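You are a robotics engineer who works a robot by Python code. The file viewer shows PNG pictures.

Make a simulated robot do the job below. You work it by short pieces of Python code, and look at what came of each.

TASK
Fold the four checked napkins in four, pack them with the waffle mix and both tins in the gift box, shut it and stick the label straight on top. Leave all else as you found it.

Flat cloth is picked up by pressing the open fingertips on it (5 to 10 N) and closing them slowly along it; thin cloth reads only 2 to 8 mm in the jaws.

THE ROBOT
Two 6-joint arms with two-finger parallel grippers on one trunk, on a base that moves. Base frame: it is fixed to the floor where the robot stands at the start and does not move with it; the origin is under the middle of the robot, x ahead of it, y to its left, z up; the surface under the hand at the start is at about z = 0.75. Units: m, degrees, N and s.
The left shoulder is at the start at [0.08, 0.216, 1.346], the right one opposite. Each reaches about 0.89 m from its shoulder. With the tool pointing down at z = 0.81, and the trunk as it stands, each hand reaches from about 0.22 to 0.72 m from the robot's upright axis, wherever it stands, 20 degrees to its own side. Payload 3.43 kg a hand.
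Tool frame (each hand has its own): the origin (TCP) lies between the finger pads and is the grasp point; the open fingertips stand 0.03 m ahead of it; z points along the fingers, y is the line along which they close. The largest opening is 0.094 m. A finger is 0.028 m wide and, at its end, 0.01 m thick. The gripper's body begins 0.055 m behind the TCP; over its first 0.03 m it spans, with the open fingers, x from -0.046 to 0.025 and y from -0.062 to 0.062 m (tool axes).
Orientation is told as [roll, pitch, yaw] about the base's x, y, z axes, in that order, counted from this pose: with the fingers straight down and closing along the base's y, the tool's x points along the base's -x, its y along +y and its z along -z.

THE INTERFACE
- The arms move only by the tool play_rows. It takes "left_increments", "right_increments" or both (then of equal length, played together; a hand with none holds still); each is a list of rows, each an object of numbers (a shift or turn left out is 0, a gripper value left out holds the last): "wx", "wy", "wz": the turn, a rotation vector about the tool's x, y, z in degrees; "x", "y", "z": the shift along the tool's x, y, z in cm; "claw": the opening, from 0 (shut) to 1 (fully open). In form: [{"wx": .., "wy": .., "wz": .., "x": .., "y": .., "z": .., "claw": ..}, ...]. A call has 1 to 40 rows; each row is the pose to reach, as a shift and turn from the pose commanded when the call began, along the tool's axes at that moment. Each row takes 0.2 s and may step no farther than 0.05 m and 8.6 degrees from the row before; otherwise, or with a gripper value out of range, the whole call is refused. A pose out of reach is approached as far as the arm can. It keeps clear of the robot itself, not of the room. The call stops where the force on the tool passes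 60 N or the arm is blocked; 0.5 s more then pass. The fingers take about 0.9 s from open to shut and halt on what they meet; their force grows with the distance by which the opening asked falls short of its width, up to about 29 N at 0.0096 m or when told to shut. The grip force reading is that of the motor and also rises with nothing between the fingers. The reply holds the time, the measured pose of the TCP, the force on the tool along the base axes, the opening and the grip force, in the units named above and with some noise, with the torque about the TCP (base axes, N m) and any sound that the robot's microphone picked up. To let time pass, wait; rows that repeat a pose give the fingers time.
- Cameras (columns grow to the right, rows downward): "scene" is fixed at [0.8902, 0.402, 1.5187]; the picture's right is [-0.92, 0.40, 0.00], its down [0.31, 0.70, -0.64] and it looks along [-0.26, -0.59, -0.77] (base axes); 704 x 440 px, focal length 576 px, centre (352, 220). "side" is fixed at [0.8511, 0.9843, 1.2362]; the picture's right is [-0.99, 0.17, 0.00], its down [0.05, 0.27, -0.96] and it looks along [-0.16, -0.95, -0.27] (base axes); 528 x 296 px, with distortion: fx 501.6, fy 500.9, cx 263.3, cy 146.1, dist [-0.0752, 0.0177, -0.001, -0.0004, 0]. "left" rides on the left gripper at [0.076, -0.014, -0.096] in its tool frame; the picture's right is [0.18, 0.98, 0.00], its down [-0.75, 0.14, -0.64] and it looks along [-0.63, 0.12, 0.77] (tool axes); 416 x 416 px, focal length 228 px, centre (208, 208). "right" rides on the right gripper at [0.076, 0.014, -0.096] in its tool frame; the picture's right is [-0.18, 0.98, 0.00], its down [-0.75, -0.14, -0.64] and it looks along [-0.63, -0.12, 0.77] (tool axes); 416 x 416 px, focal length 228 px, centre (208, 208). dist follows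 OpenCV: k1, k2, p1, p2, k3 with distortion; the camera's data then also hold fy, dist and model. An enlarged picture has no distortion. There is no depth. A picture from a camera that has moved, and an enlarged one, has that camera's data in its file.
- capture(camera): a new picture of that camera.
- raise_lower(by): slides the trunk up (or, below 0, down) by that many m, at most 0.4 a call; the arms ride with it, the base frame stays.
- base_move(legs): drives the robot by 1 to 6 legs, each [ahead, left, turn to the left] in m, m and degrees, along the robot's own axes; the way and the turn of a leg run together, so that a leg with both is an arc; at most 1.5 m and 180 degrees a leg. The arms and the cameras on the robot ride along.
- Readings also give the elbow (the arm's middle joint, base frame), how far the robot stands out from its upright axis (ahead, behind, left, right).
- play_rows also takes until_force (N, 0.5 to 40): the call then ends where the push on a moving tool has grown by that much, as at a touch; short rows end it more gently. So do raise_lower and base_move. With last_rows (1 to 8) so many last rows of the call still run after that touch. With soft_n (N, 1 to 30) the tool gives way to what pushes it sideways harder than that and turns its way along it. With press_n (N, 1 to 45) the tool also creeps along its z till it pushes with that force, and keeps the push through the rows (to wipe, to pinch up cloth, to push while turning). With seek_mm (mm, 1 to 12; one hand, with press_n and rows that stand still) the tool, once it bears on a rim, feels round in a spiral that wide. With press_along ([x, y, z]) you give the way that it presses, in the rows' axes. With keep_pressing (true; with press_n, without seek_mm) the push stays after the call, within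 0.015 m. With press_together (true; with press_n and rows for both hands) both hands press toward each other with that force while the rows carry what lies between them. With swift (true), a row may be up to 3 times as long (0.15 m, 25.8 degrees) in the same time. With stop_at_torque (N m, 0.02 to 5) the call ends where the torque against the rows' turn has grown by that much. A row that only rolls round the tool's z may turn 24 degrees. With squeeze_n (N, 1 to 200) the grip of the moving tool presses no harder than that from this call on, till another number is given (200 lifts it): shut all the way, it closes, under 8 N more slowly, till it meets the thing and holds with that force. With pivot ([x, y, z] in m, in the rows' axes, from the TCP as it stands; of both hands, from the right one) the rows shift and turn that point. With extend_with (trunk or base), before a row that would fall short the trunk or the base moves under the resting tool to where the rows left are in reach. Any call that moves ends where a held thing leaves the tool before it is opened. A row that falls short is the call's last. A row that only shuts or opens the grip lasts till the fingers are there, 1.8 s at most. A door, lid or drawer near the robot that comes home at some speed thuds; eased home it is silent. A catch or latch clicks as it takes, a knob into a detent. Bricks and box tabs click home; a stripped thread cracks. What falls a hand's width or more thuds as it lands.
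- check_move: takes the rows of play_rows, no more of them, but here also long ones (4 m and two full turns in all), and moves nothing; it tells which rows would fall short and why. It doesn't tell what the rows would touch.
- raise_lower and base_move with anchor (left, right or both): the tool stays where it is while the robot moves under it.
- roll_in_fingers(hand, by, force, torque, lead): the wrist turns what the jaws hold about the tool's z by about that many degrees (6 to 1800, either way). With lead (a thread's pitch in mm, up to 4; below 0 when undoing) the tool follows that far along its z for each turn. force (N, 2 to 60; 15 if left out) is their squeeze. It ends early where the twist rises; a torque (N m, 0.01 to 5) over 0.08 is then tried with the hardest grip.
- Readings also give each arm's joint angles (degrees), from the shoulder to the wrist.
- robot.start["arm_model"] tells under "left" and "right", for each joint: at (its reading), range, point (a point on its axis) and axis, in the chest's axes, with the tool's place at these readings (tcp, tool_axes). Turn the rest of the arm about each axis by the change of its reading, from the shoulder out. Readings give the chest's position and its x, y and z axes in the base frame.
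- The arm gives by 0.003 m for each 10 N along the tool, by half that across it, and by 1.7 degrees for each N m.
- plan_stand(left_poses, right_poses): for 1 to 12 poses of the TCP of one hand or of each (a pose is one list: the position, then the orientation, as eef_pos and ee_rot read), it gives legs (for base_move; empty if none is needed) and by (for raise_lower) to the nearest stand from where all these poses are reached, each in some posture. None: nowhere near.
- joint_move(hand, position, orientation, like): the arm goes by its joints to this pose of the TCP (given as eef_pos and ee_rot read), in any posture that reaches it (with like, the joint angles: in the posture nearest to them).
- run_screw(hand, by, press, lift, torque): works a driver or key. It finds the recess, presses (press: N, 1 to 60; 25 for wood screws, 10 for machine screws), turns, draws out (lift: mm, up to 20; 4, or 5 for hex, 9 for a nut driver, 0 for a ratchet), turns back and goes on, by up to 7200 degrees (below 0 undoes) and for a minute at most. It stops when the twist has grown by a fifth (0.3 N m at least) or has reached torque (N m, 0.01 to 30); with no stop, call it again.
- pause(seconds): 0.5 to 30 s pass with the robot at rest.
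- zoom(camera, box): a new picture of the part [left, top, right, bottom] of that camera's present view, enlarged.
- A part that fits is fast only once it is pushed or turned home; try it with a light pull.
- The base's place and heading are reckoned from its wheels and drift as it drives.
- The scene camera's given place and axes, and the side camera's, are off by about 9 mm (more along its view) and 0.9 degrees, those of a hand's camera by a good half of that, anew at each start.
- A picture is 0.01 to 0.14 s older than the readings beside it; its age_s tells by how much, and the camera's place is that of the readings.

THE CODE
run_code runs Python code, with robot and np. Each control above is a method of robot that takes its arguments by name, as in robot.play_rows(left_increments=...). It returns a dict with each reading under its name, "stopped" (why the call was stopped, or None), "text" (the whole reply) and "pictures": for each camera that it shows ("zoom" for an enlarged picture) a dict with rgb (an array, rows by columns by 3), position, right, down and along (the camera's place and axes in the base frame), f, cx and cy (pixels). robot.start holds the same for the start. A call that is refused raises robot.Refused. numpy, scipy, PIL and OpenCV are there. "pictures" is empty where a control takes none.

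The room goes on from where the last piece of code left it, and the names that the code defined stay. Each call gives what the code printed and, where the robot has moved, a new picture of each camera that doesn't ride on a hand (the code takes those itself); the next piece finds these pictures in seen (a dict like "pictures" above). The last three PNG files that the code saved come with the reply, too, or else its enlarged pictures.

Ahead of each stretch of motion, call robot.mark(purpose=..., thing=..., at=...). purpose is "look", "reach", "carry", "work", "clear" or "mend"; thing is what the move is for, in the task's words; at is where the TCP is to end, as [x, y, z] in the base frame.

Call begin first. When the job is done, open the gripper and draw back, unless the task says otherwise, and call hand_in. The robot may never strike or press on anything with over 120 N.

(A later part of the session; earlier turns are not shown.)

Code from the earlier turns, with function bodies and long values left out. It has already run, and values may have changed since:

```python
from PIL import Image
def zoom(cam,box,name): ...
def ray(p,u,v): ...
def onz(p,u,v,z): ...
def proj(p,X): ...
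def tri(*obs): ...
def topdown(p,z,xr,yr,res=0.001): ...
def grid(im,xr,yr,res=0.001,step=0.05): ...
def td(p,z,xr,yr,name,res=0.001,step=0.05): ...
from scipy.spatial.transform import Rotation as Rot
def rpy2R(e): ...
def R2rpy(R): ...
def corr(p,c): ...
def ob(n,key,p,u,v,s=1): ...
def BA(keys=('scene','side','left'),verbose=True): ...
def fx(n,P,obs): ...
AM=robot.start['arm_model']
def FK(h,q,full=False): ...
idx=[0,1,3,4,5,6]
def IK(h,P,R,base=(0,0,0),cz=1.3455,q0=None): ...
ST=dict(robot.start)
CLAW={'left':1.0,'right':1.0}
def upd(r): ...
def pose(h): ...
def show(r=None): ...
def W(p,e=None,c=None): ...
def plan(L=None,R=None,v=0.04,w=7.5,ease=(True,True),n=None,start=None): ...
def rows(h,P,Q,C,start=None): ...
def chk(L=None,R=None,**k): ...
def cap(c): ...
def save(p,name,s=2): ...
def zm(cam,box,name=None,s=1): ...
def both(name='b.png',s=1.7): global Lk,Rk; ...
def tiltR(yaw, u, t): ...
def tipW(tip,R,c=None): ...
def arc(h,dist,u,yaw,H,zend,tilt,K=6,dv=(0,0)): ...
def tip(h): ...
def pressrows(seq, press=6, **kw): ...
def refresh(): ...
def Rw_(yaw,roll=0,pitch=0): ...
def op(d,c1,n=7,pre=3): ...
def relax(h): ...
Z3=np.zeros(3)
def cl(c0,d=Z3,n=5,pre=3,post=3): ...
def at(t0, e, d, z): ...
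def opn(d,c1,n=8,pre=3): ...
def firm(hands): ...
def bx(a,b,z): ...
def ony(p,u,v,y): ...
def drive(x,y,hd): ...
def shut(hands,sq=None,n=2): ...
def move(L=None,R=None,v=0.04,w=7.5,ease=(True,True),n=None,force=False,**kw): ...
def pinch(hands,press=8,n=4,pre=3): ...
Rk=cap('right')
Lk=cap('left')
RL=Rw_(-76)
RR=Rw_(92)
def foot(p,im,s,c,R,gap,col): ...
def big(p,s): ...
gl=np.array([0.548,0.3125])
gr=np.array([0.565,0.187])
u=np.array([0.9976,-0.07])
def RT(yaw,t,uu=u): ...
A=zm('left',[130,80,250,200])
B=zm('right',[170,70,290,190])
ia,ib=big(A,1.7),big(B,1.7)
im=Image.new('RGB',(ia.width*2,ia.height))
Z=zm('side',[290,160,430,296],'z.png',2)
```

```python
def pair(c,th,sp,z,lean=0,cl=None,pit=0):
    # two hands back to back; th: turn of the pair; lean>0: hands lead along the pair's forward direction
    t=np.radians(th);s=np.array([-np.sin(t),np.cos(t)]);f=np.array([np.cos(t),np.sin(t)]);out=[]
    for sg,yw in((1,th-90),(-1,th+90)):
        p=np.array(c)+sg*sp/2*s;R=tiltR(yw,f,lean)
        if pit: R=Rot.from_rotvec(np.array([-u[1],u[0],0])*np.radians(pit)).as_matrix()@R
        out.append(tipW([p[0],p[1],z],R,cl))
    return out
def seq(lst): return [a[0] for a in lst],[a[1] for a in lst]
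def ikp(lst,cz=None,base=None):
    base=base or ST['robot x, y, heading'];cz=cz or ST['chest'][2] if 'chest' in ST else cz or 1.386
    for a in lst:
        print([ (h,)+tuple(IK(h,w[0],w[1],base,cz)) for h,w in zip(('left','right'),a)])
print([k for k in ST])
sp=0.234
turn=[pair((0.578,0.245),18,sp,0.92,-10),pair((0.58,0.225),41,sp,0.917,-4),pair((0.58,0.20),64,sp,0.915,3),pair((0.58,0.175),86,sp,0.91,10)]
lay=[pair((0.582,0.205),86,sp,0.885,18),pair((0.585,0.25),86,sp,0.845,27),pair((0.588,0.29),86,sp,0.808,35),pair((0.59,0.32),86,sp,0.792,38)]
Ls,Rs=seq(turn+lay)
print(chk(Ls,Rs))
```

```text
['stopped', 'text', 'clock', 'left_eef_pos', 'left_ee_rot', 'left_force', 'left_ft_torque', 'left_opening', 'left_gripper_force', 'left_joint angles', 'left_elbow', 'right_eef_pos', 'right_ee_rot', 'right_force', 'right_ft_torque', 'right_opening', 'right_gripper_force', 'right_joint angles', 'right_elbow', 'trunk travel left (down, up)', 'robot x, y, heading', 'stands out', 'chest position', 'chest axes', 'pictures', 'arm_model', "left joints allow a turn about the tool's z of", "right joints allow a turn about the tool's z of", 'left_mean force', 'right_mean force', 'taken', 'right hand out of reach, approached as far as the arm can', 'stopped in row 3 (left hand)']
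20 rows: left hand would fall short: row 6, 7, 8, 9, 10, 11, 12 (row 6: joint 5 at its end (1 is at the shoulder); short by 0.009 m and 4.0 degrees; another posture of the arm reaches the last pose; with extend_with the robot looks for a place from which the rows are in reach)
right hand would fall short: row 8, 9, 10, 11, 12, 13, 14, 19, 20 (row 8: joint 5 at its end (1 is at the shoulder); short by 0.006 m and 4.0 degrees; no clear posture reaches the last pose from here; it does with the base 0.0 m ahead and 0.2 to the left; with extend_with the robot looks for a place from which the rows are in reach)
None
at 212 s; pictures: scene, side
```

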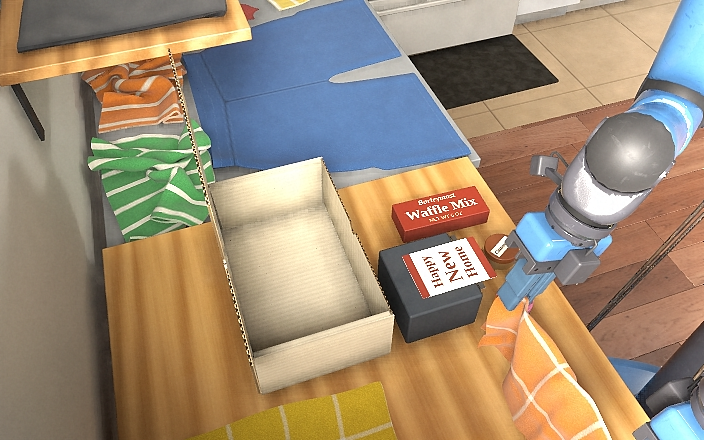

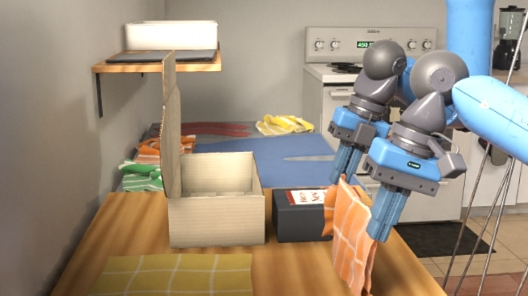

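```python
print(ST['trunk travel left (down, up)'],ST['chest position'],ST['left_joint angles'],ST['right_joint angles'],AM['left']['range'],AM['right']['range'],idx)
def ikseq(lst,cz,base=None,pr=True):
    base=base or ST['robot x, y, heading'];q={h:ST[h+'_joint angles'] for h in('left','right')};worst=0
    for a in lst:
        row=[]
        for h,w in zip(('left','right'),a):
            if w is None: continue
            q[h],e=IK(h,w[0],w[1],base,cz,q[h]);row.append((q[h].tolist(),e));worst=max(worst,e)
        if pr: print(row)
    return worst
for cz in (1.386,1.45,1.50):
    print(cz);ikseq(turn+lay,cz)
```

```text
[-0.717, 0.123] [0.2242, 0.2576, 1.3859] [-22.4, -18.7, 0.0, 137.1, -7.0, -101.7, -70.3] [-32.5, -15.5, 0.0, 134.6, -10.3, -103.7, -61.0] [[-107.0, 107.0], [-66.0, 124.0], [0.0, 0.0], [2.0, 147.0], [-164.0, 164.0], [-115.0, 115.0], [-172.0, 172.0]] [[-107.0, 107.0], [-66.0, 124.0], [0.0, 0.0], [2.0, 147.0], [-164.0, 164.0], [-115.0, 115.0], [-172.0, 172.0]] [0, 1, 3, 4, 5, 6]
1.386
[([-30.0, -16.8, 0.0, 136.0, -8.5, -112.8, -42.0], 0.0), ([-19.7, -4.7, 0.0, 125.2, 0.4, -110.5, -91.9], 0.0)]
[([-39.7, -16.3, 0.0, 134.5, -4.5, -115.0, -7.7], 11.2), ([-17.4, 5.3, 0.0, 113.7, 2.0, -115.0, -116.3], 1.7)]
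[([-47.7, -12.3, 0.0, 130.9, 3.0, -115.0, 26.9], 9.8), ([-20.4, 11.9, 0.0, 103.6, -2.5, -115.0, -138.4], 11.4)]
[([-54.7, -7.2, 0.0, 125.8, 6.2, -110.3, 57.0], 0.0), ([-26.0, 15.6, 0.0, 97.2, -10.2, -115.0, -158.0], 8.9)]
[([-46.1, -16.8, 0.0, 127.9, 12.6, -97.8, 49.0], 0.0), ([-32.7, 20.2, 0.0, 85.3, -16.6, -114.6, -152.8], 0.0)]
[([-29.4, -26.4, 0.0, 124.7, 23.5, -84.9, 29.8], 0.0), ([-40.0, 28.4, 0.0, 62.8, -21.4, -108.1, -143.4], 0.0)]
[([-8.7, -29.5, 0.0, 116.8, 34.9, -83.0, 5.4], 0.0), ([-45.2, 50.0, 0.0, 12.5, -23.7, -88.6, -128.5], 2.8)]
[([4.8, -28.9, 0.0, 112.2, 37.8, -87.9, -8.2], 0.0), ([-47.8, 49.6, 0.0, 12.5, -24.0, -86.2, -126.2], 28.8)]
1.45
[([-30.0, -20.0, 0.0, 126.5, -8.0, -100.1, -40.1], 0.0), ([-19.7, -8.0, 0.0, 116.4, 0.4, -98.4, -91.9], 0.0)]
[([-39.8, -17.3, 0.0, 124.4, -4.2, -106.7, -6.7], 0.0), ([-17.4, 2.6, 0.0, 105.1, 1.9, -104.2, -116.7], 0.0)]
[([-47.7, -13.6, 0.0, 121.2, 2.8, -106.2, 26.2], 0.0), ([-20.4, 10.9, 0.0, 94.5, -2.3, -107.4, -137.9], 0.0)]
[([-54.7, -10.1, 0.0, 116.5, 5.9, -98.3, 55.7], 0.0), ([-26.0, 14.6, 0.0, 87.9, -9.4, -106.7, -156.1], 0.0)]
[([-46.1, -18.4, 0.0, 117.5, 12.5, -86.1, 46.4], 0.0), ([-32.7, 19.6, 0.0, 74.8, -15.5, -103.9, -149.5], 0.0)]
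[([-29.4, -25.7, 0.0, 112.8, 24.3, -74.6, 25.1], 0.0), ([-40.0, 31.6, 0.0, 45.5, -20.3, -95.0, -138.3], 0.0)]
[([-8.7, -26.9, 0.0, 103.5, 36.1, -74.2, -0.9], 0.0), ([-45.0, 45.5, 0.0, 12.5, -23.6, -79.0, -126.8], 29.6)]
[([4.8, -25.7, 0.0, 98.3, 38.6, -79.4, -14.8], 0.0), ([-47.5, 45.2, 0.0, 12.5, -23.9, -76.8, -124.7], 56.0)]
1.5
[([-30.0, -20.8, 0.0, 118.0, -7.8, -91.0, -38.8], 0.0), ([-19.7, -9.0, 0.0, 108.3, 0.4, -89.3, -92.0], 0.0)]
[([-39.8, -18.1, 0.0, 116.1, -4.0, -97.5, -6.0], 0.0), ([-17.4, 1.7, 0.0, 97.1, 1.8, -95.3, -117.0], 0.0)]
[([-47.7, -14.5, 0.0, 112.9, 2.7, -97.1, 25.8], 0.0), ([-20.4, 10.3, 0.0, 86.3, -2.2, -98.6, -137.6], 0.0)]
[([-54.7, -10.8, 0.0, 108.2, 5.8, -89.2, 54.7], 0.0), ([-26.0, 14.4, 0.0, 79.2, -9.0, -98.0, -154.6], 0.0)]
[([-46.1, -18.1, 0.0, 108.3, 12.8, -77.4, 44.4], 0.0), ([-32.7, 20.7, 0.0, 64.0, -15.1, -94.6, -146.9], 0.0)]
[([-29.4, -23.8, 0.0, 102.3, 25.6, -66.9, 21.3], 0.0), ([-40.0, 43.7, 0.0, 12.5, -21.0, -74.9, -130.9], 2.4)]
[([-8.7, -23.6, 0.0, 91.7, 37.9, -67.4, -6.4], 0.0), ([-44.7, 42.1, 0.0, 12.5, -23.7, -71.3, -125.7], 53.0)]
[([4.8, -21.9, 0.0, 85.8, 40.0, -72.7, -20.5], 0.0), ([-47.2, 41.9, 0.0, 12.5, -23.9, -69.4, -123.7], 79.7)]
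at 212 s; pictures: none, as the robot has not moved
```

```python
def ikerr(lst,cz,base=None,q0=None):
    base=base or ST['robot x, y, heading'];q=q0 or {h:ST[h+'_joint angles'] for h in('left','right')};q=dict(q);out=[]
    for a in lst:
        row=[]
        for h,w in zip(('left','right'),a):
            if w is None: continue
            q[h],e=IK(h,w[0],w[1],base,cz,q[h]);row.append((int(q[h][3]),int(q[h][5]),int(q[h][6]),e))
        out.append(row)
    return out
vb=[pair((0.578,0.24),18,sp,0.915,-10),pair((0.58,0.215),41,sp,0.912,-6,pit=-4),pair((0.58,0.19),64,sp,0.91,0,pit=-5),pair((0.58,0.16),86,sp,0.905,5,pit=-4),
    pair((0.582,0.19),86,sp,0.88,12),pair((0.585,0.235),86,sp,0.843,18),pair((0.588,0.275),86,sp,0.808,23),pair((0.59,0.305),86,sp,0.79,25)]
va=[pair((0.578,0.28),-26,sp,0.915,-10),pair((0.58,0.31),-49,sp,0.912,-6,pit=-4),pair((0.585,0.345),-72,sp,0.91,0,pit=-5),pair((0.59,0.375),-94,sp,0.905,5,pit=-4),
    pair((0.588,0.345),-94,sp,0.88,12),pair((0.585,0.30),-94,sp,0.843,20),pair((0.582,0.26),-94,sp,0.808,27),pair((0.58,0.23),-94,sp,0.79,30)]
for nm,v in(('b',vb),('a',va)):
    print(nm)
    for r in ikerr(v,1.386): print(r)
    chk(*seq(v))
```

```text
b
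[(135, -112, -40, 0.0), (124, -109, -92, 0.0)]
[(133, -115, -3, 0.2), (117, -109, -118, 0.0)]
[(129, -115, 30, 2.4), (108, -112, -139, 0.0)]
[(122, -111, 59, 0.0), (102, -112, -159, 0.0)]
[(124, -102, 53, 0.0), (90, -112, -155, 0.0)]
[(123, -90, 41, 0.0), (74, -106, -147, 0.0)]
[(119, -82, 25, 0.0), (52, -99, -139, 0.0)]
[(116, -82, 12, 0.0), (30, -89, -133, 0.0)]
19 rows: left hand would fall short: row 13 (row 13: the arm would meet the robot's body; short by 0.019 m and 8.0 degrees; another posture of the arm reaches the last pose; with extend_with the robot looks for a place from which the rows are in reach)
right hand would fall short: row 13, 14 (row 13: the arm would meet the other arm; short by 0.004 m and 4.0 degrees; the last pose is in reach with the trunk moved by -0.1 m; with extend_with the robot looks for a place from which the rows are in reach)
a
[(126, -109, -101, 0.0), (131, -114, -31, 0.0)]
[(119, -110, -126, 0.0), (128, -115, 5, 6.4)]
[(112, -112, -148, 0.0), (121, -115, 38, 4.6)]
[(107, -113, -168, 0.0), (112, -110, 65, 0.0)]
[(96, -113, -163, 0.0), (116, -102, 61, 0.0)]
[(82, -108, -154, 0.0), (118, -87, 52, 0.0)]
[(63, -103, -145, 0.0), (116, -75, 37, 0.0)]
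[(47, -98, -138, 0.0), (113, -73, 25, 0.0)]
19 rows: left hand would fall short: row 15, 16 (row 15: the arm would meet the other arm; short by 0.033 m and 4.0 degrees; no clear posture reaches the last pose from here; it does with the base 0.0 m ahead and -0.1 to the left; it does with the tool turned by [-15.0, 1.0, 0.0] degrees about the base axes; with extend_with the robot looks for a place from which the rows are in reach)
right hand would fall short: row 6, 7, 8, 9, 10, 11, 12, 13, 14, 15 (row 6: joint 5 at its end (1 is at the shoulder); short by 0.012 m and 4.0 degrees; another posture of the arm reaches the last pose; with extend_with the robot looks for a place from which the rows are in reach)
at 212 s; pictures: scene, side
```

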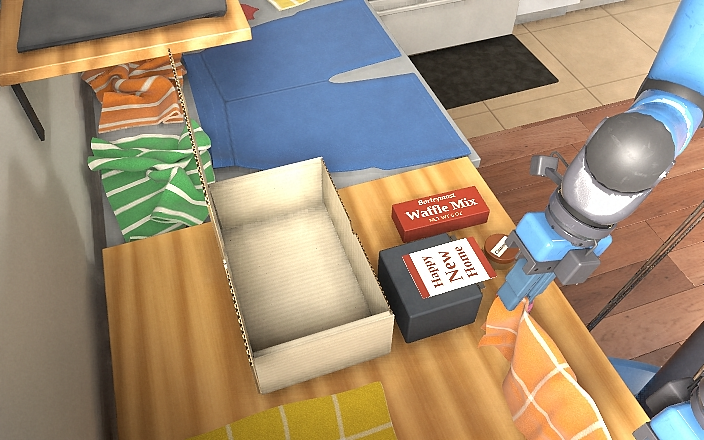

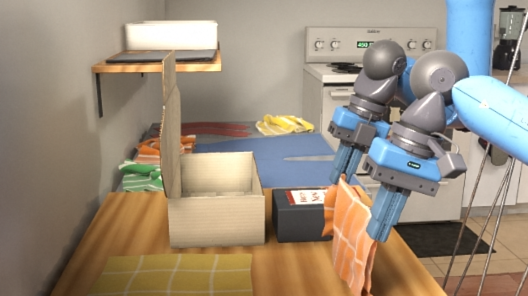

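```python
def chkw(lst):
    k={}
    for i,h in enumerate(('left','right')):
        if lst[0][i] is None: continue
        k[h+'_increments']=rows(h,[a[i][0] for a in lst],[a[i][1] for a in lst],[CLAW[h] if a[i][2] is None else a[i][2] for a in lst])
    return robot.check_move(**k)['text']
def firstlay(c0,th0,cen,th,sp,lean=25,L=0.118,zt=0.905):
    t=np.radians(th);f=np.array([np.cos(t),np.sin(t)]);cen=np.array(cen);c0=np.array(c0)
    s0=cen-0.088*f;out=[]
    for k in(1/3,2/3,1):
        out.append(pair(c0+(s0-c0)*k,th0+(th-th0)*k,sp,zt+0.01*(1-k),-12+12*k*1.0,pit=-4))
    for d,z,ln in((-0.058,0.88,0.35),(-0.013,0.843,0.65),(0.027,0.808,0.9),(0.056,0.79,1)):
        out.append(pair(cen+d*f,th,sp,z,lean*ln))
    return out
for th in(45,55,65,-50,-60,-70):
    v=firstlay((0.577,0.256),-4,(0.585,0.255),th,sp)
    t=np.radians(th);f=np.array([np.cos(t),np.sin(t)])
    th2=th-90*np.sign(th);cen=np.array([0.585,0.255])
    v2=[pair(cen+0.03*f,th,sp,0.84,10,0.3),pair(cen+0.01*f,(th*2+th2)/3,0.2,0.84,0,0.4),pair(cen,(th+2*th2)/3,0.16,0.83,0,0.4),pair(cen,th2,0.12,0.81,0,0.45),pair(cen,th2,0.12,0.783,0,0.45)]
    print(th,chkw(v+v2)[:700]);print()
```

```text
45 right hand would fall short: row 4, 5 (row 4: joint 5 at its end (1 is at the shoulder); short by 0.032 m and 9.0 degrees; another posture of the arm reaches the last pose; with extend_with the robot looks for a place from which the rows are in reach)

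55 right hand would fall short: row 4, 5 (row 4: joint 5 at its end (1 is at the shoulder); short by 0.028 m and 8.0 degrees; another posture of the arm reaches the last pose; with extend_with the robot looks for a place from which the rows are in reach)

65 right hand would fall short: row 4 (row 4: joint 5 at its end (1 is at the shoulder); short by 0.01 m and 3.0 degrees; another posture of the arm reaches the last pose; with extend_with the robot looks for a place from which the rows are in reach)

-50 left hand would fall short: row 4, 5 (row 4: joint 5 at its end (1 is at the shoulder); short by 0.032 m and 9.0 degrees; another posture of the arm reaches the last pose; with extend_with the robot looks for a place from which the rows are in reach)

-60 left hand would fall short: row 4, 5 (row 4: joint 5 at its end (1 is at the shoulder); short by 0.028 m and 8.0 degrees; another posture of the arm reaches the last pose; with extend_with the robot looks for a place from which the rows are in reach)
right hand would fall short: row 3 (row 3: joint 5 at its end (1 is at the shoulder); short by 0.032 m and 9.0 degrees; another posture of the arm reaches the last pose; with extend_with the robot looks for a place from which the rows are in reach)

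-70 left hand would fall short: row 4 (row 4: joint 5 at its end (1 is at the shoulder); short by 0.017 m and 5.0 degrees; another posture of the arm reaches the last pose; with extend_with the robot looks for a place from which the rows are in reach)
right hand would fall short: row 2, 3 (row 2: joint 5 at its end (1 is at the shoulder); short by 0.012 m and 4.0 degrees; another posture of the arm reaches the last pose; with extend_with the robot looks for a place from which the rows are in reach)
at 212 s; pictures: scene, side
```

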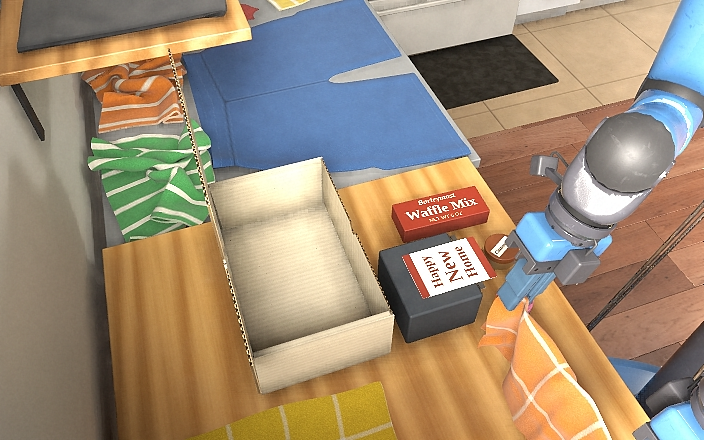

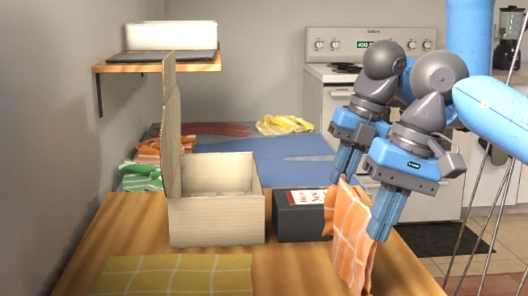

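```python
def firstlay(c0,th0,cen,th,sp,lean=27,zt=0.905,l0=-12):
    t=np.radians(th);f=np.array([np.cos(t),np.sin(t)]);cen=np.array(cen);c0=np.array(c0)
    s0=cen-0.088*f;out=[]
    for k in(1/3,2/3,1):
        out.append(pair(c0+(s0-c0)*k,th0+(th-th0)*k,sp,zt+0.014*(1-k),l0+(-4-l0)*k,pit=-4))
    for d,z,ln,pt in((-0.058,0.88,0.0,-2),(-0.013,0.843,0.38,0),(0.027,0.808,0.78,0),(0.056,0.79,1,0)):
        out.append(pair(cen+d*f,th,sp,z,lean*ln,pit=pt))
    return out
TH=62;CEN=np.array([0.573,0.262])
v=firstlay((0.577,0.256),-4,CEN,TH,0.233)
Ls,Rs=seq(v)
robot.mark(purpose='work',thing='orange napkin',at=[float(x) for x in Ls[-1][0]])
move(Ls,Rs,v=[0.035]*3+[0.025]*4,w=7)
both()
Z=zm('side',[250,200,450,296],'z.png',1.8)
```

```text
Traceback (most recent call last):
  File "code90", line 13, in <module>
    move(Ls,Rs,v=[0.035]*3+[0.025]*4,w=7)
    ~~~~^^^^^^^^^^^^^^^^^^^^^^^^^^^^^^^^^
  File "code58", line 6, in move
    if 'every row is in reach' not in t: raise RuntimeError('NOT MOVED: '+t)
                                         ^^^^^^^^^^^^^^^^^^^^^^^^^^^^^^^^^^^
RuntimeError: NOT MOVED: left hand would fall short: row 8, 9, 10 (row 8: joint 5 at its end (1 is at the shoulder); short by 0.01 m and 2.0 degrees; another posture of the arm reaches the last pose; with extend_with the robot looks for a place from which the rows are in reach)
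at 212 s; pictures: scene, side
```

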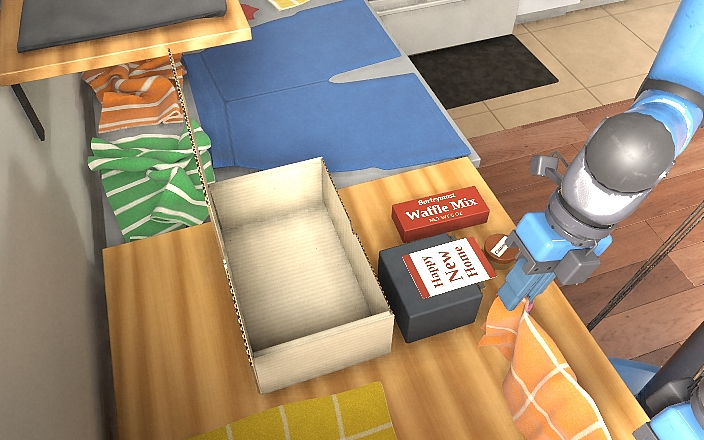

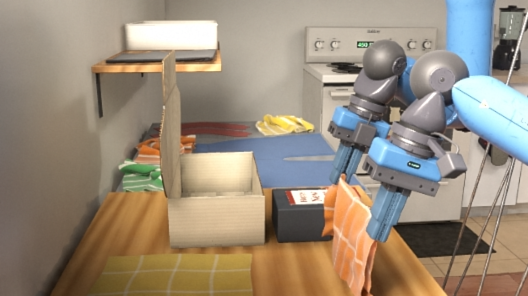

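```python
def pair2(c,th,sp,z,ll,lr,cl=None,pit=0):
    return [pair(c,th,sp,z,ll,cl,pit)[0],pair(c,th,sp,z,lr,cl,pit)[1]]
def firstlay(c0,th0,cen,th,sp,lean=27,zt=0.905,l0=-12):
    t=np.radians(th);f=np.array([np.cos(t),np.sin(t)]);cen=np.array(cen);c0=np.array(c0)
    s0=cen-0.088*f;out=[]
    for k in(1/3,2/3,1):
        out.append(pair2(c0+(s0-c0)*k,th0+(th-th0)*k,sp,zt+0.014*(1-k),l0+(3-l0)*k,l0+(-4-l0)*k,pit=-5))
    for d,z,ll,lr,pt in((-0.058,0.88,0.25,0.0,-2),(-0.013,0.843,0.55,0.38,0),(0.027,0.808,0.85,0.78,0),(0.056,0.79,1,1,0)):
        out.append(pair2(cen+d*f,th,sp,z,lean*ll,lean*lr,pit=pt))
    return out
v=firstlay((0.577,0.256),-4,CEN,TH,0.233)
Ls,Rs=seq(v)
robot.mark(purpose='work',thing='orange napkin',at=[float(x) for x in Ls[-1][0]])
move(Ls,Rs,v=[0.035]*3+[0.025]*4,w=7)
both()
Z=zm('side',[250,200,450,296],'z.png',1.8)
```

```text
t 216.7 stopped: None base [0.2217, 0.2591, -3.7] chest 1.3859
  left [0.5027, 0.3775, 0.816] [-27.0, -0.4, -27.8] F [-1.6, -0.7, -0.2] open 0.0019 gf 28.8
  right [0.7086, 0.2696, 0.817] [26.5, 0.2, 152.0] F [-1.1, -1.4, 0.7] open 0.0022 gf 29.2
  > left joints allow a turn about the tool's z of: [140.0, -190.0]
  > right joints allow a turn about the tool's z of: [280.0, -50.0]
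at 217 s; pictures: scene, side, b.png, z.png
```

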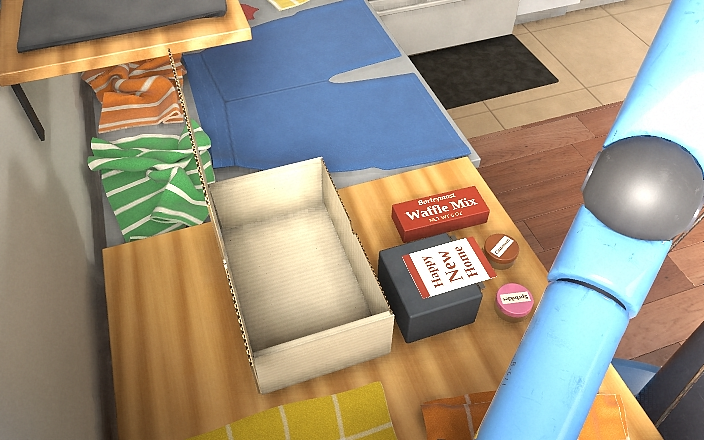

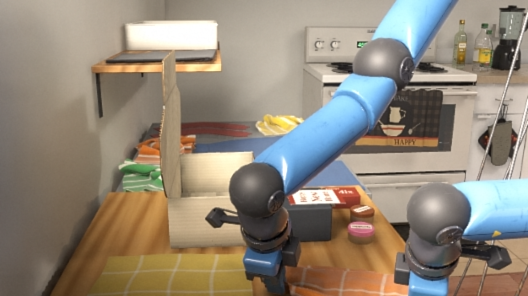

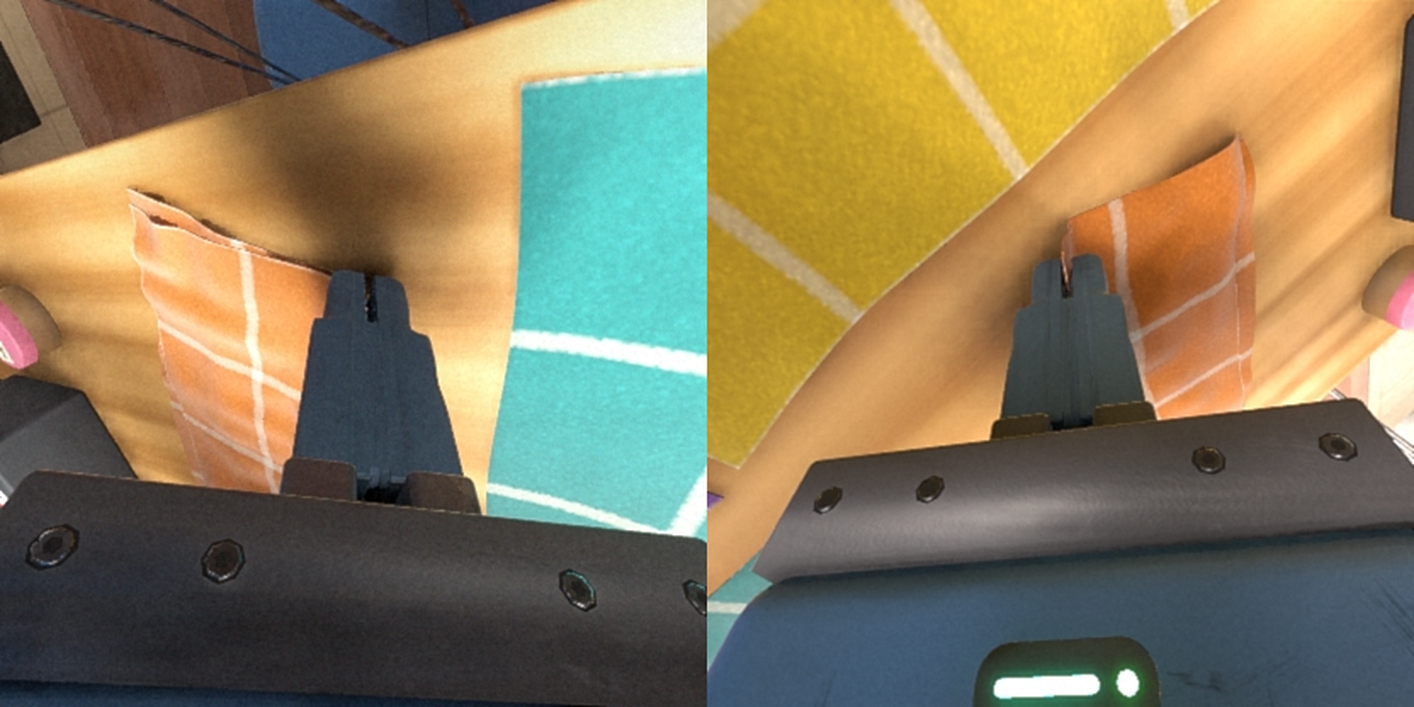

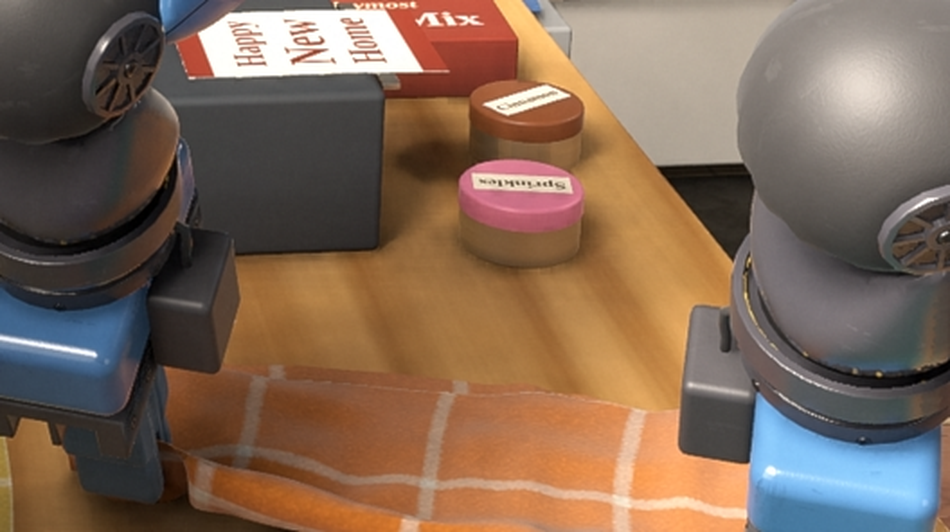

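```python
t=np.radians(TH);f=np.array([np.cos(t),np.sin(t)])
rel=[pair(CEN+0.060*f,TH,0.233,0.794,27,0.12),pair(CEN+0.066*f,TH,0.233,0.796,27,0.24)]
robot.mark(purpose='clear',thing='orange napkin',at=[float(x) for x in rel[-1][0][0]])
move(*seq(rel),n=3,ease=(False,False),quiet=True,squeeze_n=200)
go=[pair(CEN+0.09*f,TH,0.233,0.803,25,0.26),pair(CEN+0.085*f,TH-8,0.225,0.83,15,0.35),pair(CEN+0.045*f,TH-36,0.19,0.838,5,0.42),pair(CEN+0.015*f,TH-64,0.155,0.835,0,0.46),pair(CEN,TH-90,0.128,0.825,0,0.46)]
robot.mark(purpose='reach',thing='orange napkin',at=[float(x) for x in go[-1][0][0]])
move(*seq(go),v=0.03,w=8)
both()
```

```text
Traceback (most recent call last):
  File "code92", line 7, in <module>
    move(*seq(go),v=0.03,w=8)
    ~~~~^^^^^^^^^^^^^^^^^^^^^
  File "code58", line 6, in move
    if 'every row is in reach' not in t: raise RuntimeError('NOT MOVED: '+t)
                                         ^^^^^^^^^^^^^^^^^^^^^^^^^^^^^^^^^^^
RuntimeError: NOT MOVED: right hand would fall short: row 1 (row 1: the arm is stretched; short by 0.017 m and 1.0 degrees; another posture of the arm reaches the last pose; with extend_with the robot looks for a place from which the rows are in reach)
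at 218 s; pictures: scene, side
```

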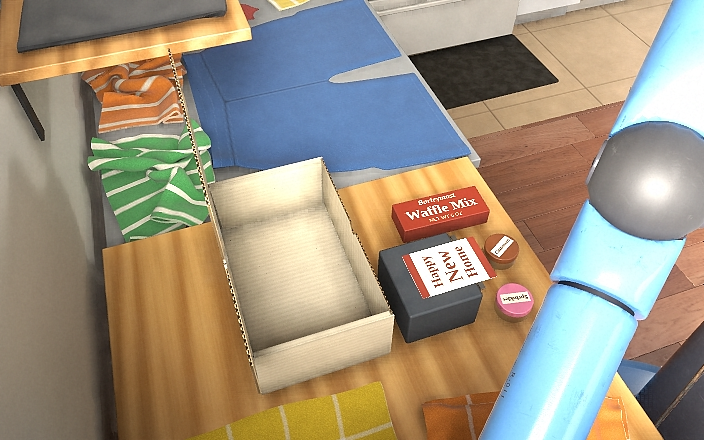

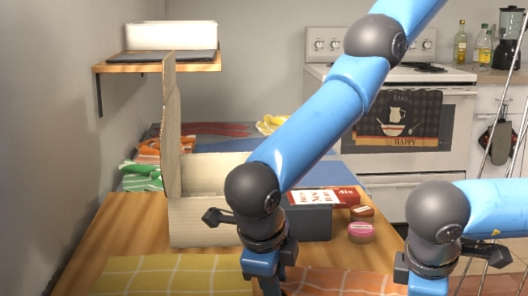

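```python
go=[pair2(CEN+0.088*f,TH,0.233,0.801,22,18,0.26),pair2(CEN+0.085*f,TH-8,0.225,0.83,12,8,0.35),pair(CEN+0.045*f,TH-36,0.19,0.838,3,0.42),pair(CEN+0.015*f,TH-64,0.155,0.835,0,0.46),pair(CEN,TH-90,0.128,0.825,0,0.46)]
robot.mark(purpose='reach',thing='orange napkin',at=[float(x) for x in go[-1][0][0]])
move(*seq(go),v=0.03,w=8)
both()
```

```text
t 221.3 stopped: None base [0.2217, 0.2591, -3.7] chest 1.3857
  left [0.6032, 0.3176, 0.8543] [0.0, -0.1, -118.2] F [-1.0, 0.2, -0.4] open 0.043 gf 0.0
  right [0.5428, 0.2054, 0.8539] [0.0, 0.0, 61.8] F [-0.4, -0.5, -0.3] open 0.0432 gf 0.0
  > left joints allow a turn about the tool's z of: [80.0, -260.0]
  > right joints allow a turn about the tool's z of: [200.0, -140.0]
at 221 s; pictures: scene, side, b.png
```

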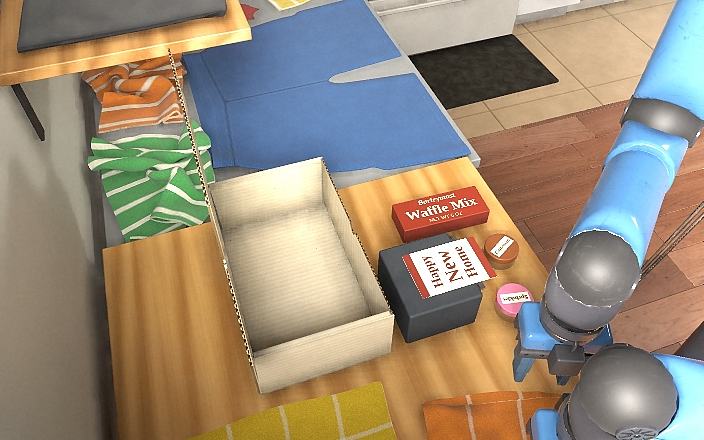

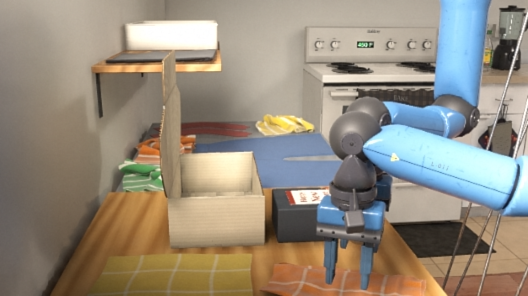

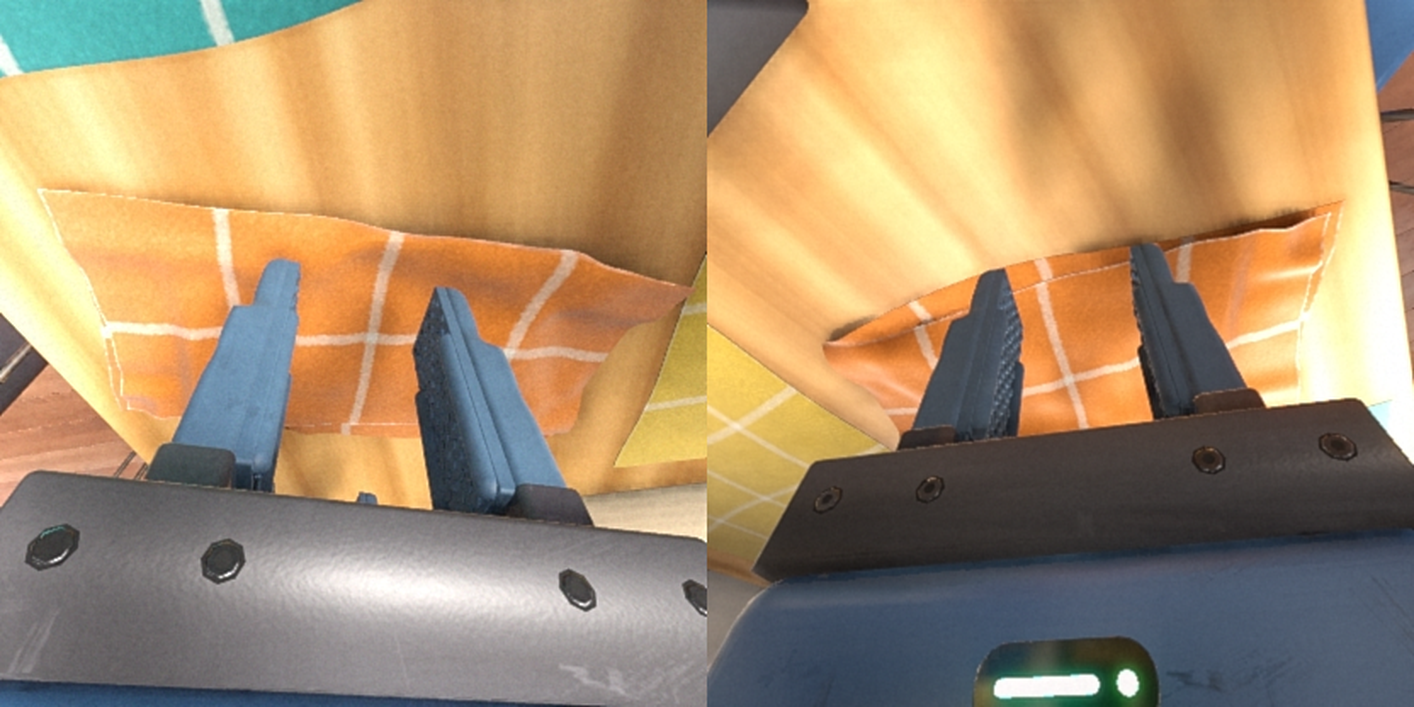

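```python
A=zm('left',[170,100,290,220]);B=zm('right',[140,110,260,230])
ia,ib=big(A,1.7),big(B,1.7)
im=Image.new('RGB',(ia.width*2,ia.height));im.paste(ia,(0,0));im.paste(ib,(ia.width,0));im.save('b.png')
C=zm('scene',[470,380,566,440],'c.png',1.5)
Z=zm('side',[310,252,390,296],'z.png',2)
```

```text
at 221 s; pictures: b.png, c.png, z.png
```

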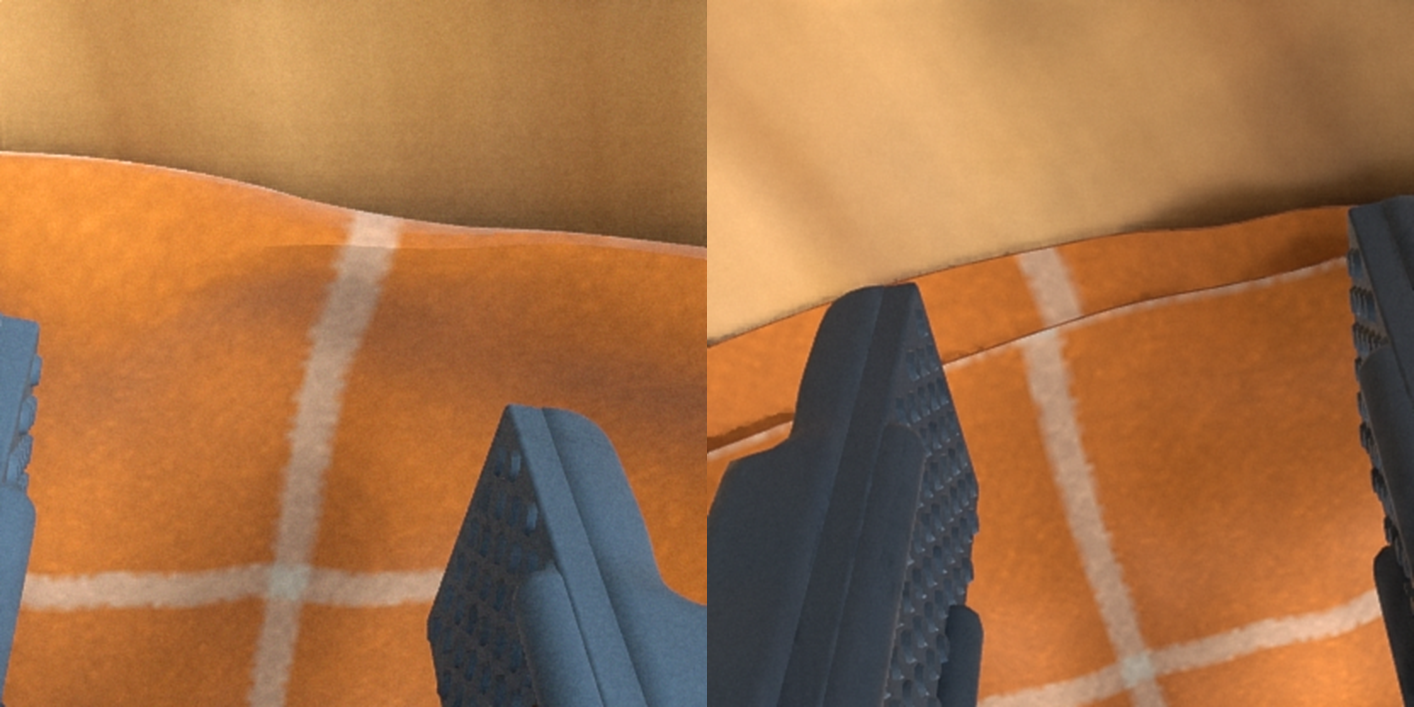

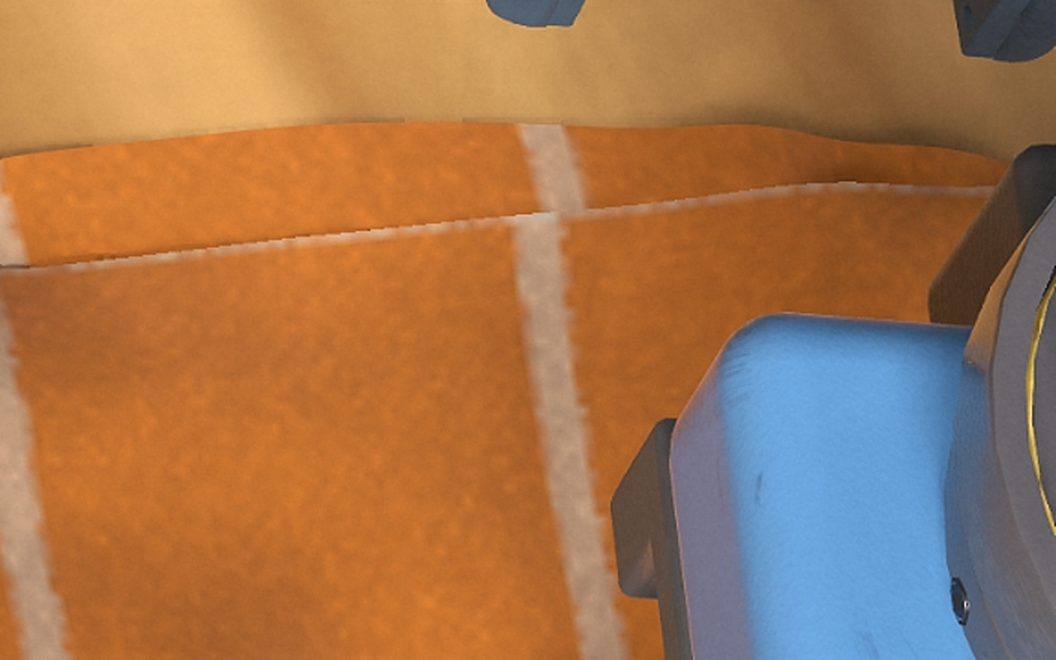

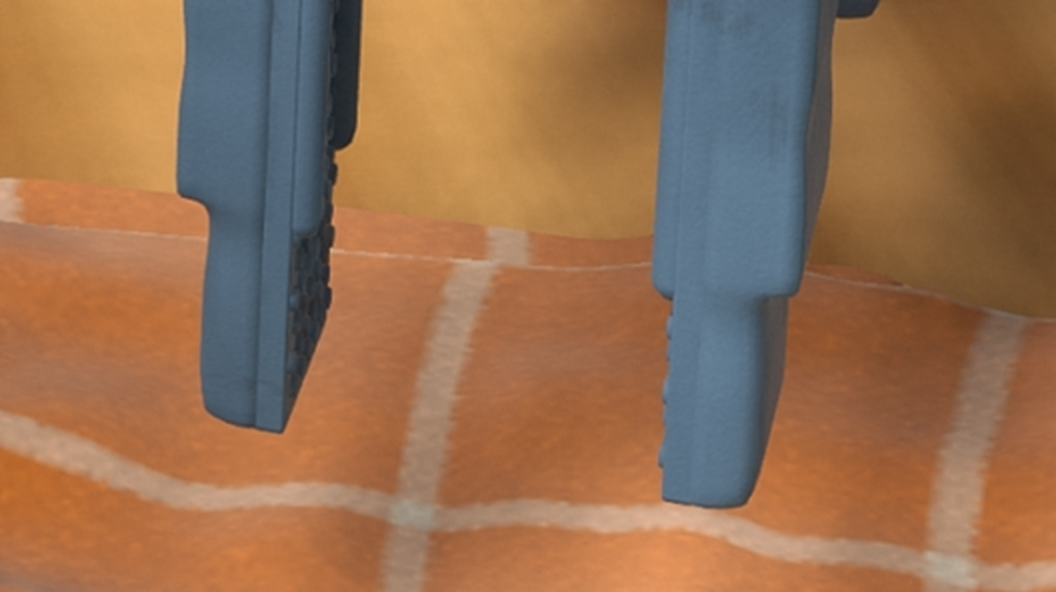

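```python
s=np.array([-f[1],f[0]])
def sf(P): P=np.array(P)[:2]-CEN;return round(float(P@s),4),round(float(P@f),4)
lo=tri((B,(1038-707)/1.7,250/1.7),(C,540/1.5,124/1.5),(Z,508/2,228/2));up=tri((B,(1040-707)/1.7,330/1.7),(C,535/1.5,214/1.5),(Z,474/2,262/2))
print(lo,sf(lo[0]),up,sf(up[0]))
X=tri((B,(1138-707)/1.7,668/1.7),(A,288/1.7,582/1.7),(Z,413/2,515/2));print(X,sf(X[0]))
for z in(0.781,0.786,0.79): print(z,sf(onz(A,376/1.7,214/1.7,z)),sf(onz(B,(1038-707)/1.7,250/1.7,z)),sf(onz(B,(1040-707)/1.7,330/1.7,z)))
for (x,y) in[(300,125),(750,124),(900,148)]: print('low',sf(onz(C,x/1.5,y/1.5,0.781)))
for (x,y) in[(300,238),(750,190),(900,184)]: print('up',sf(onz(C,x/1.5,y/1.5,0.783)))
print('ends',sf(onz(Lk,40/1.7,188/1.7,0.783)),sf(onz(Lk,693/1.7,287/1.7,0.79)),sf(onz(Rk,(1342-707)/1.7,201/1.7,0.782)),sf(onz(Rk,(824-707)/1.7,343/1.7,0.785)))
```

```text
(array([0.5586, 0.2032, 0.7814]), [0.0002, 0.0003, 0.0003]) (-0.0149, -0.0587) (array([0.5662, 0.2125, 0.782 ]), [0.0001, 0.0004, 0.0004]) (-0.0172, -0.0469)
(array([0.5955, 0.2731, 0.7821]), [0.0008, 0.0009, 0.0009]) (-0.0147, 0.0204)
0.781 (-0.0132, 0.076) (-0.015, -0.0582) (-0.0174, -0.0463)
0.786 (-0.0123, 0.0779) (-0.0142, -0.0606) (-0.0166, -0.049)
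0.79 (-0.0115, 0.0795) (-0.0137, -0.0625) (-0.016, -0.0512)
low (-0.044, -0.0568)
low (0.0107, -0.0613)
low (0.0284, -0.0596)
up (-0.0457, -0.0415)
up (0.009, -0.0519)
up (0.0271, -0.054)
ends (0.1243, 0.0685) (-0.1404, 0.079) (0.1159, -0.0602) (-0.1392, -0.0349)
at 221 s; pictures: none, as the robot has not moved
```

```python
def P2(s_,f_): return CEN+s_*s+f_*f
RL=Rw_(TH-180);RR=tiltR(TH,-f,10)
cl=0.043/0.094
pL=P2(-0.0135,0.067);pR=P2(-0.0155,-0.0485)
robot.mark(purpose='reach',thing='orange napkin',at=[float(pL[0]),float(pL[1]),0.812])
move(L=[tipW([*pL,0.80],RL,cl),tipW([*pL,0.786],RL,cl)],R=[tipW([*pR,0.802],RR,cl),tipW([*pR,0.787],RR,cl)],v=0.02,w=5)
A=zm('left',[130,80,310,260]);B=zm('right',[110,80,290,260])
ia,ib=big(A,1.7),big(B,1.7)
im=Image.new('RGB',(ia.width*2,ia.height));im.paste(ia,(0,0));im.paste(ib,(ia.width,0));im.save('b.png')
```

```text
t 222.8 stopped: None base [0.2217, 0.2591, -3.7] chest 1.3857
  left [0.6164, 0.3155, 0.8163] [0.0, -0.1, -118.0] F [-1.2, -0.4, -0.4] open 0.043 gf 0.0
  right [0.5623, 0.2068, 0.8166] [0.1, -10.1, 62.2] F [-1.4, 1.1, 0.6] open 0.0432 gf 0.0
  > left joints allow a turn about the tool's z of: [80.0, -260.0]
  > right joints allow a turn about the tool's z of: [200.0, -130.0]
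at 223 s; pictures: scene, side, b.png
```

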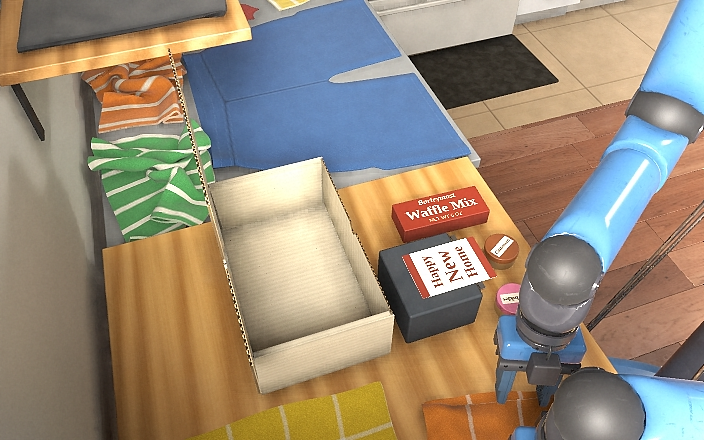

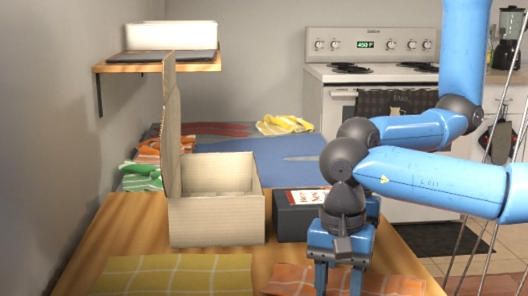

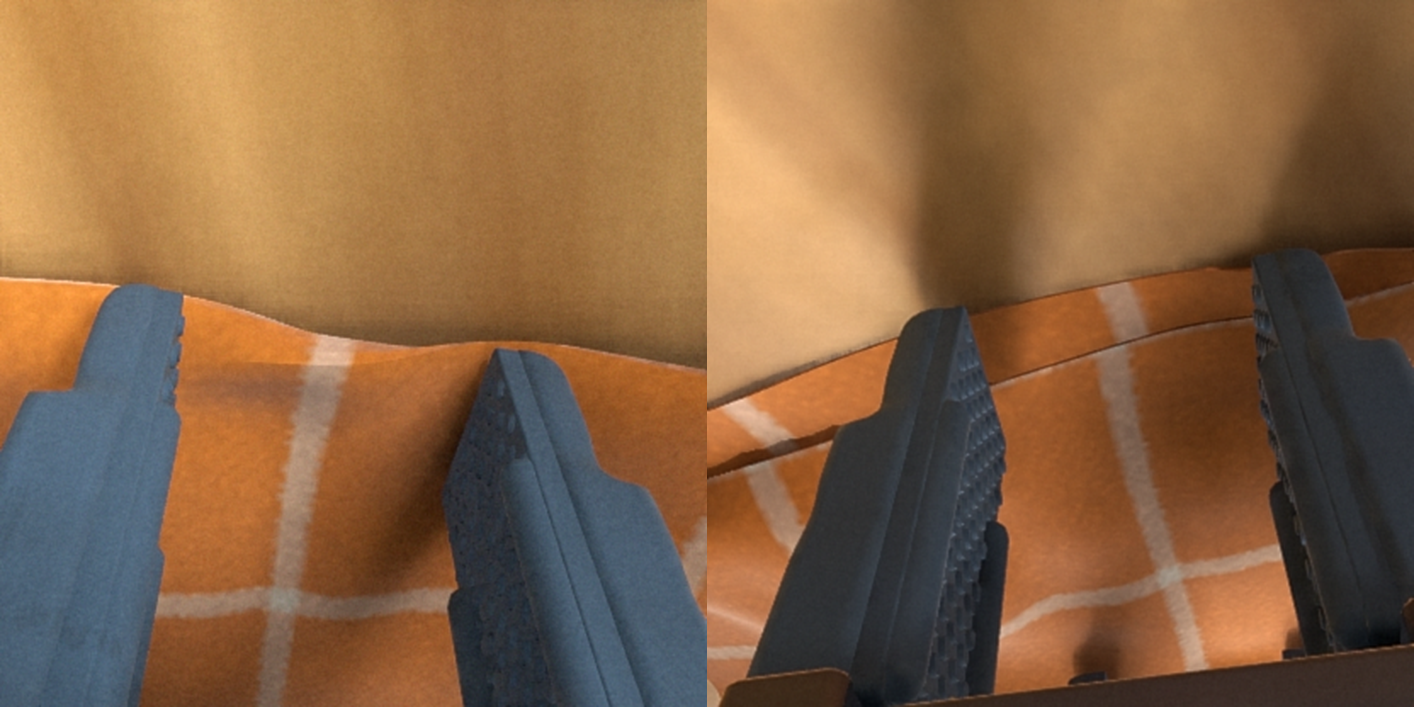

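```python
def pinch(hands,press=8,n=4,pre=3,sh={}):
    sq={}
    for h in hands:
        c=CLAW[h];d=np.array(sh.get(h,Z3),float)
        sq[h]=[(d,c)]*pre+[(d+np.array([0,0,-2e-4*(i+1)]),c+(0.13-c)*t) for i,t in enumerate(np.linspace(0,1,n+1)[1:])]+[(d+np.array([0,0,-2e-4*(n+1)]),0.0)]*3
    pressrows(sq,press=press);firm(hands)
    for h in hands: relax(h)
robot.mark(purpose='work',thing='orange napkin',at=[float(pL[0]),float(pL[1]),0.812])
pinch(['left','right'],sh={'left':[*(0.003*f),-0.001],'right':[0,0,-0.001]})
def zb(bl=[130,80,310,260],br=[110,80,290,260],s=1.7):
    global A,B
    A=zm('left',bl);B=zm('right',br);ia,ib=big(A,s),big(B,s)
    im=Image.new('RGB',(ia.width*2,ia.height));im.paste(ia,(0,0));im.paste(ib,(ia.width,0));im.save('b.png')
zb()
```

```text
t 230.5 stopped: None base [0.2217, 0.2591, -3.7] chest 1.3857
  left [0.6181, 0.3174, 0.8114] [0.0, -0.1, -117.6] F [-3.2, -1.4, 8.0] open 0.005 gf 6.1
  right [0.562, 0.2081, 0.814] [-0.3, -10.3, 62.3] F [-0.8, -0.8, 8.2] open 0.0029 gf 28.9
  > left joints allow a turn about the tool's z of: [80.0, -260.0]
  > right joints allow a turn about the tool's z of: [200.0, -130.0]
firm [('left', 0.0024, 24.1), ('right', 0.0029, 28.9)]
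at 231 s; pictures: scene, side, b.png
```

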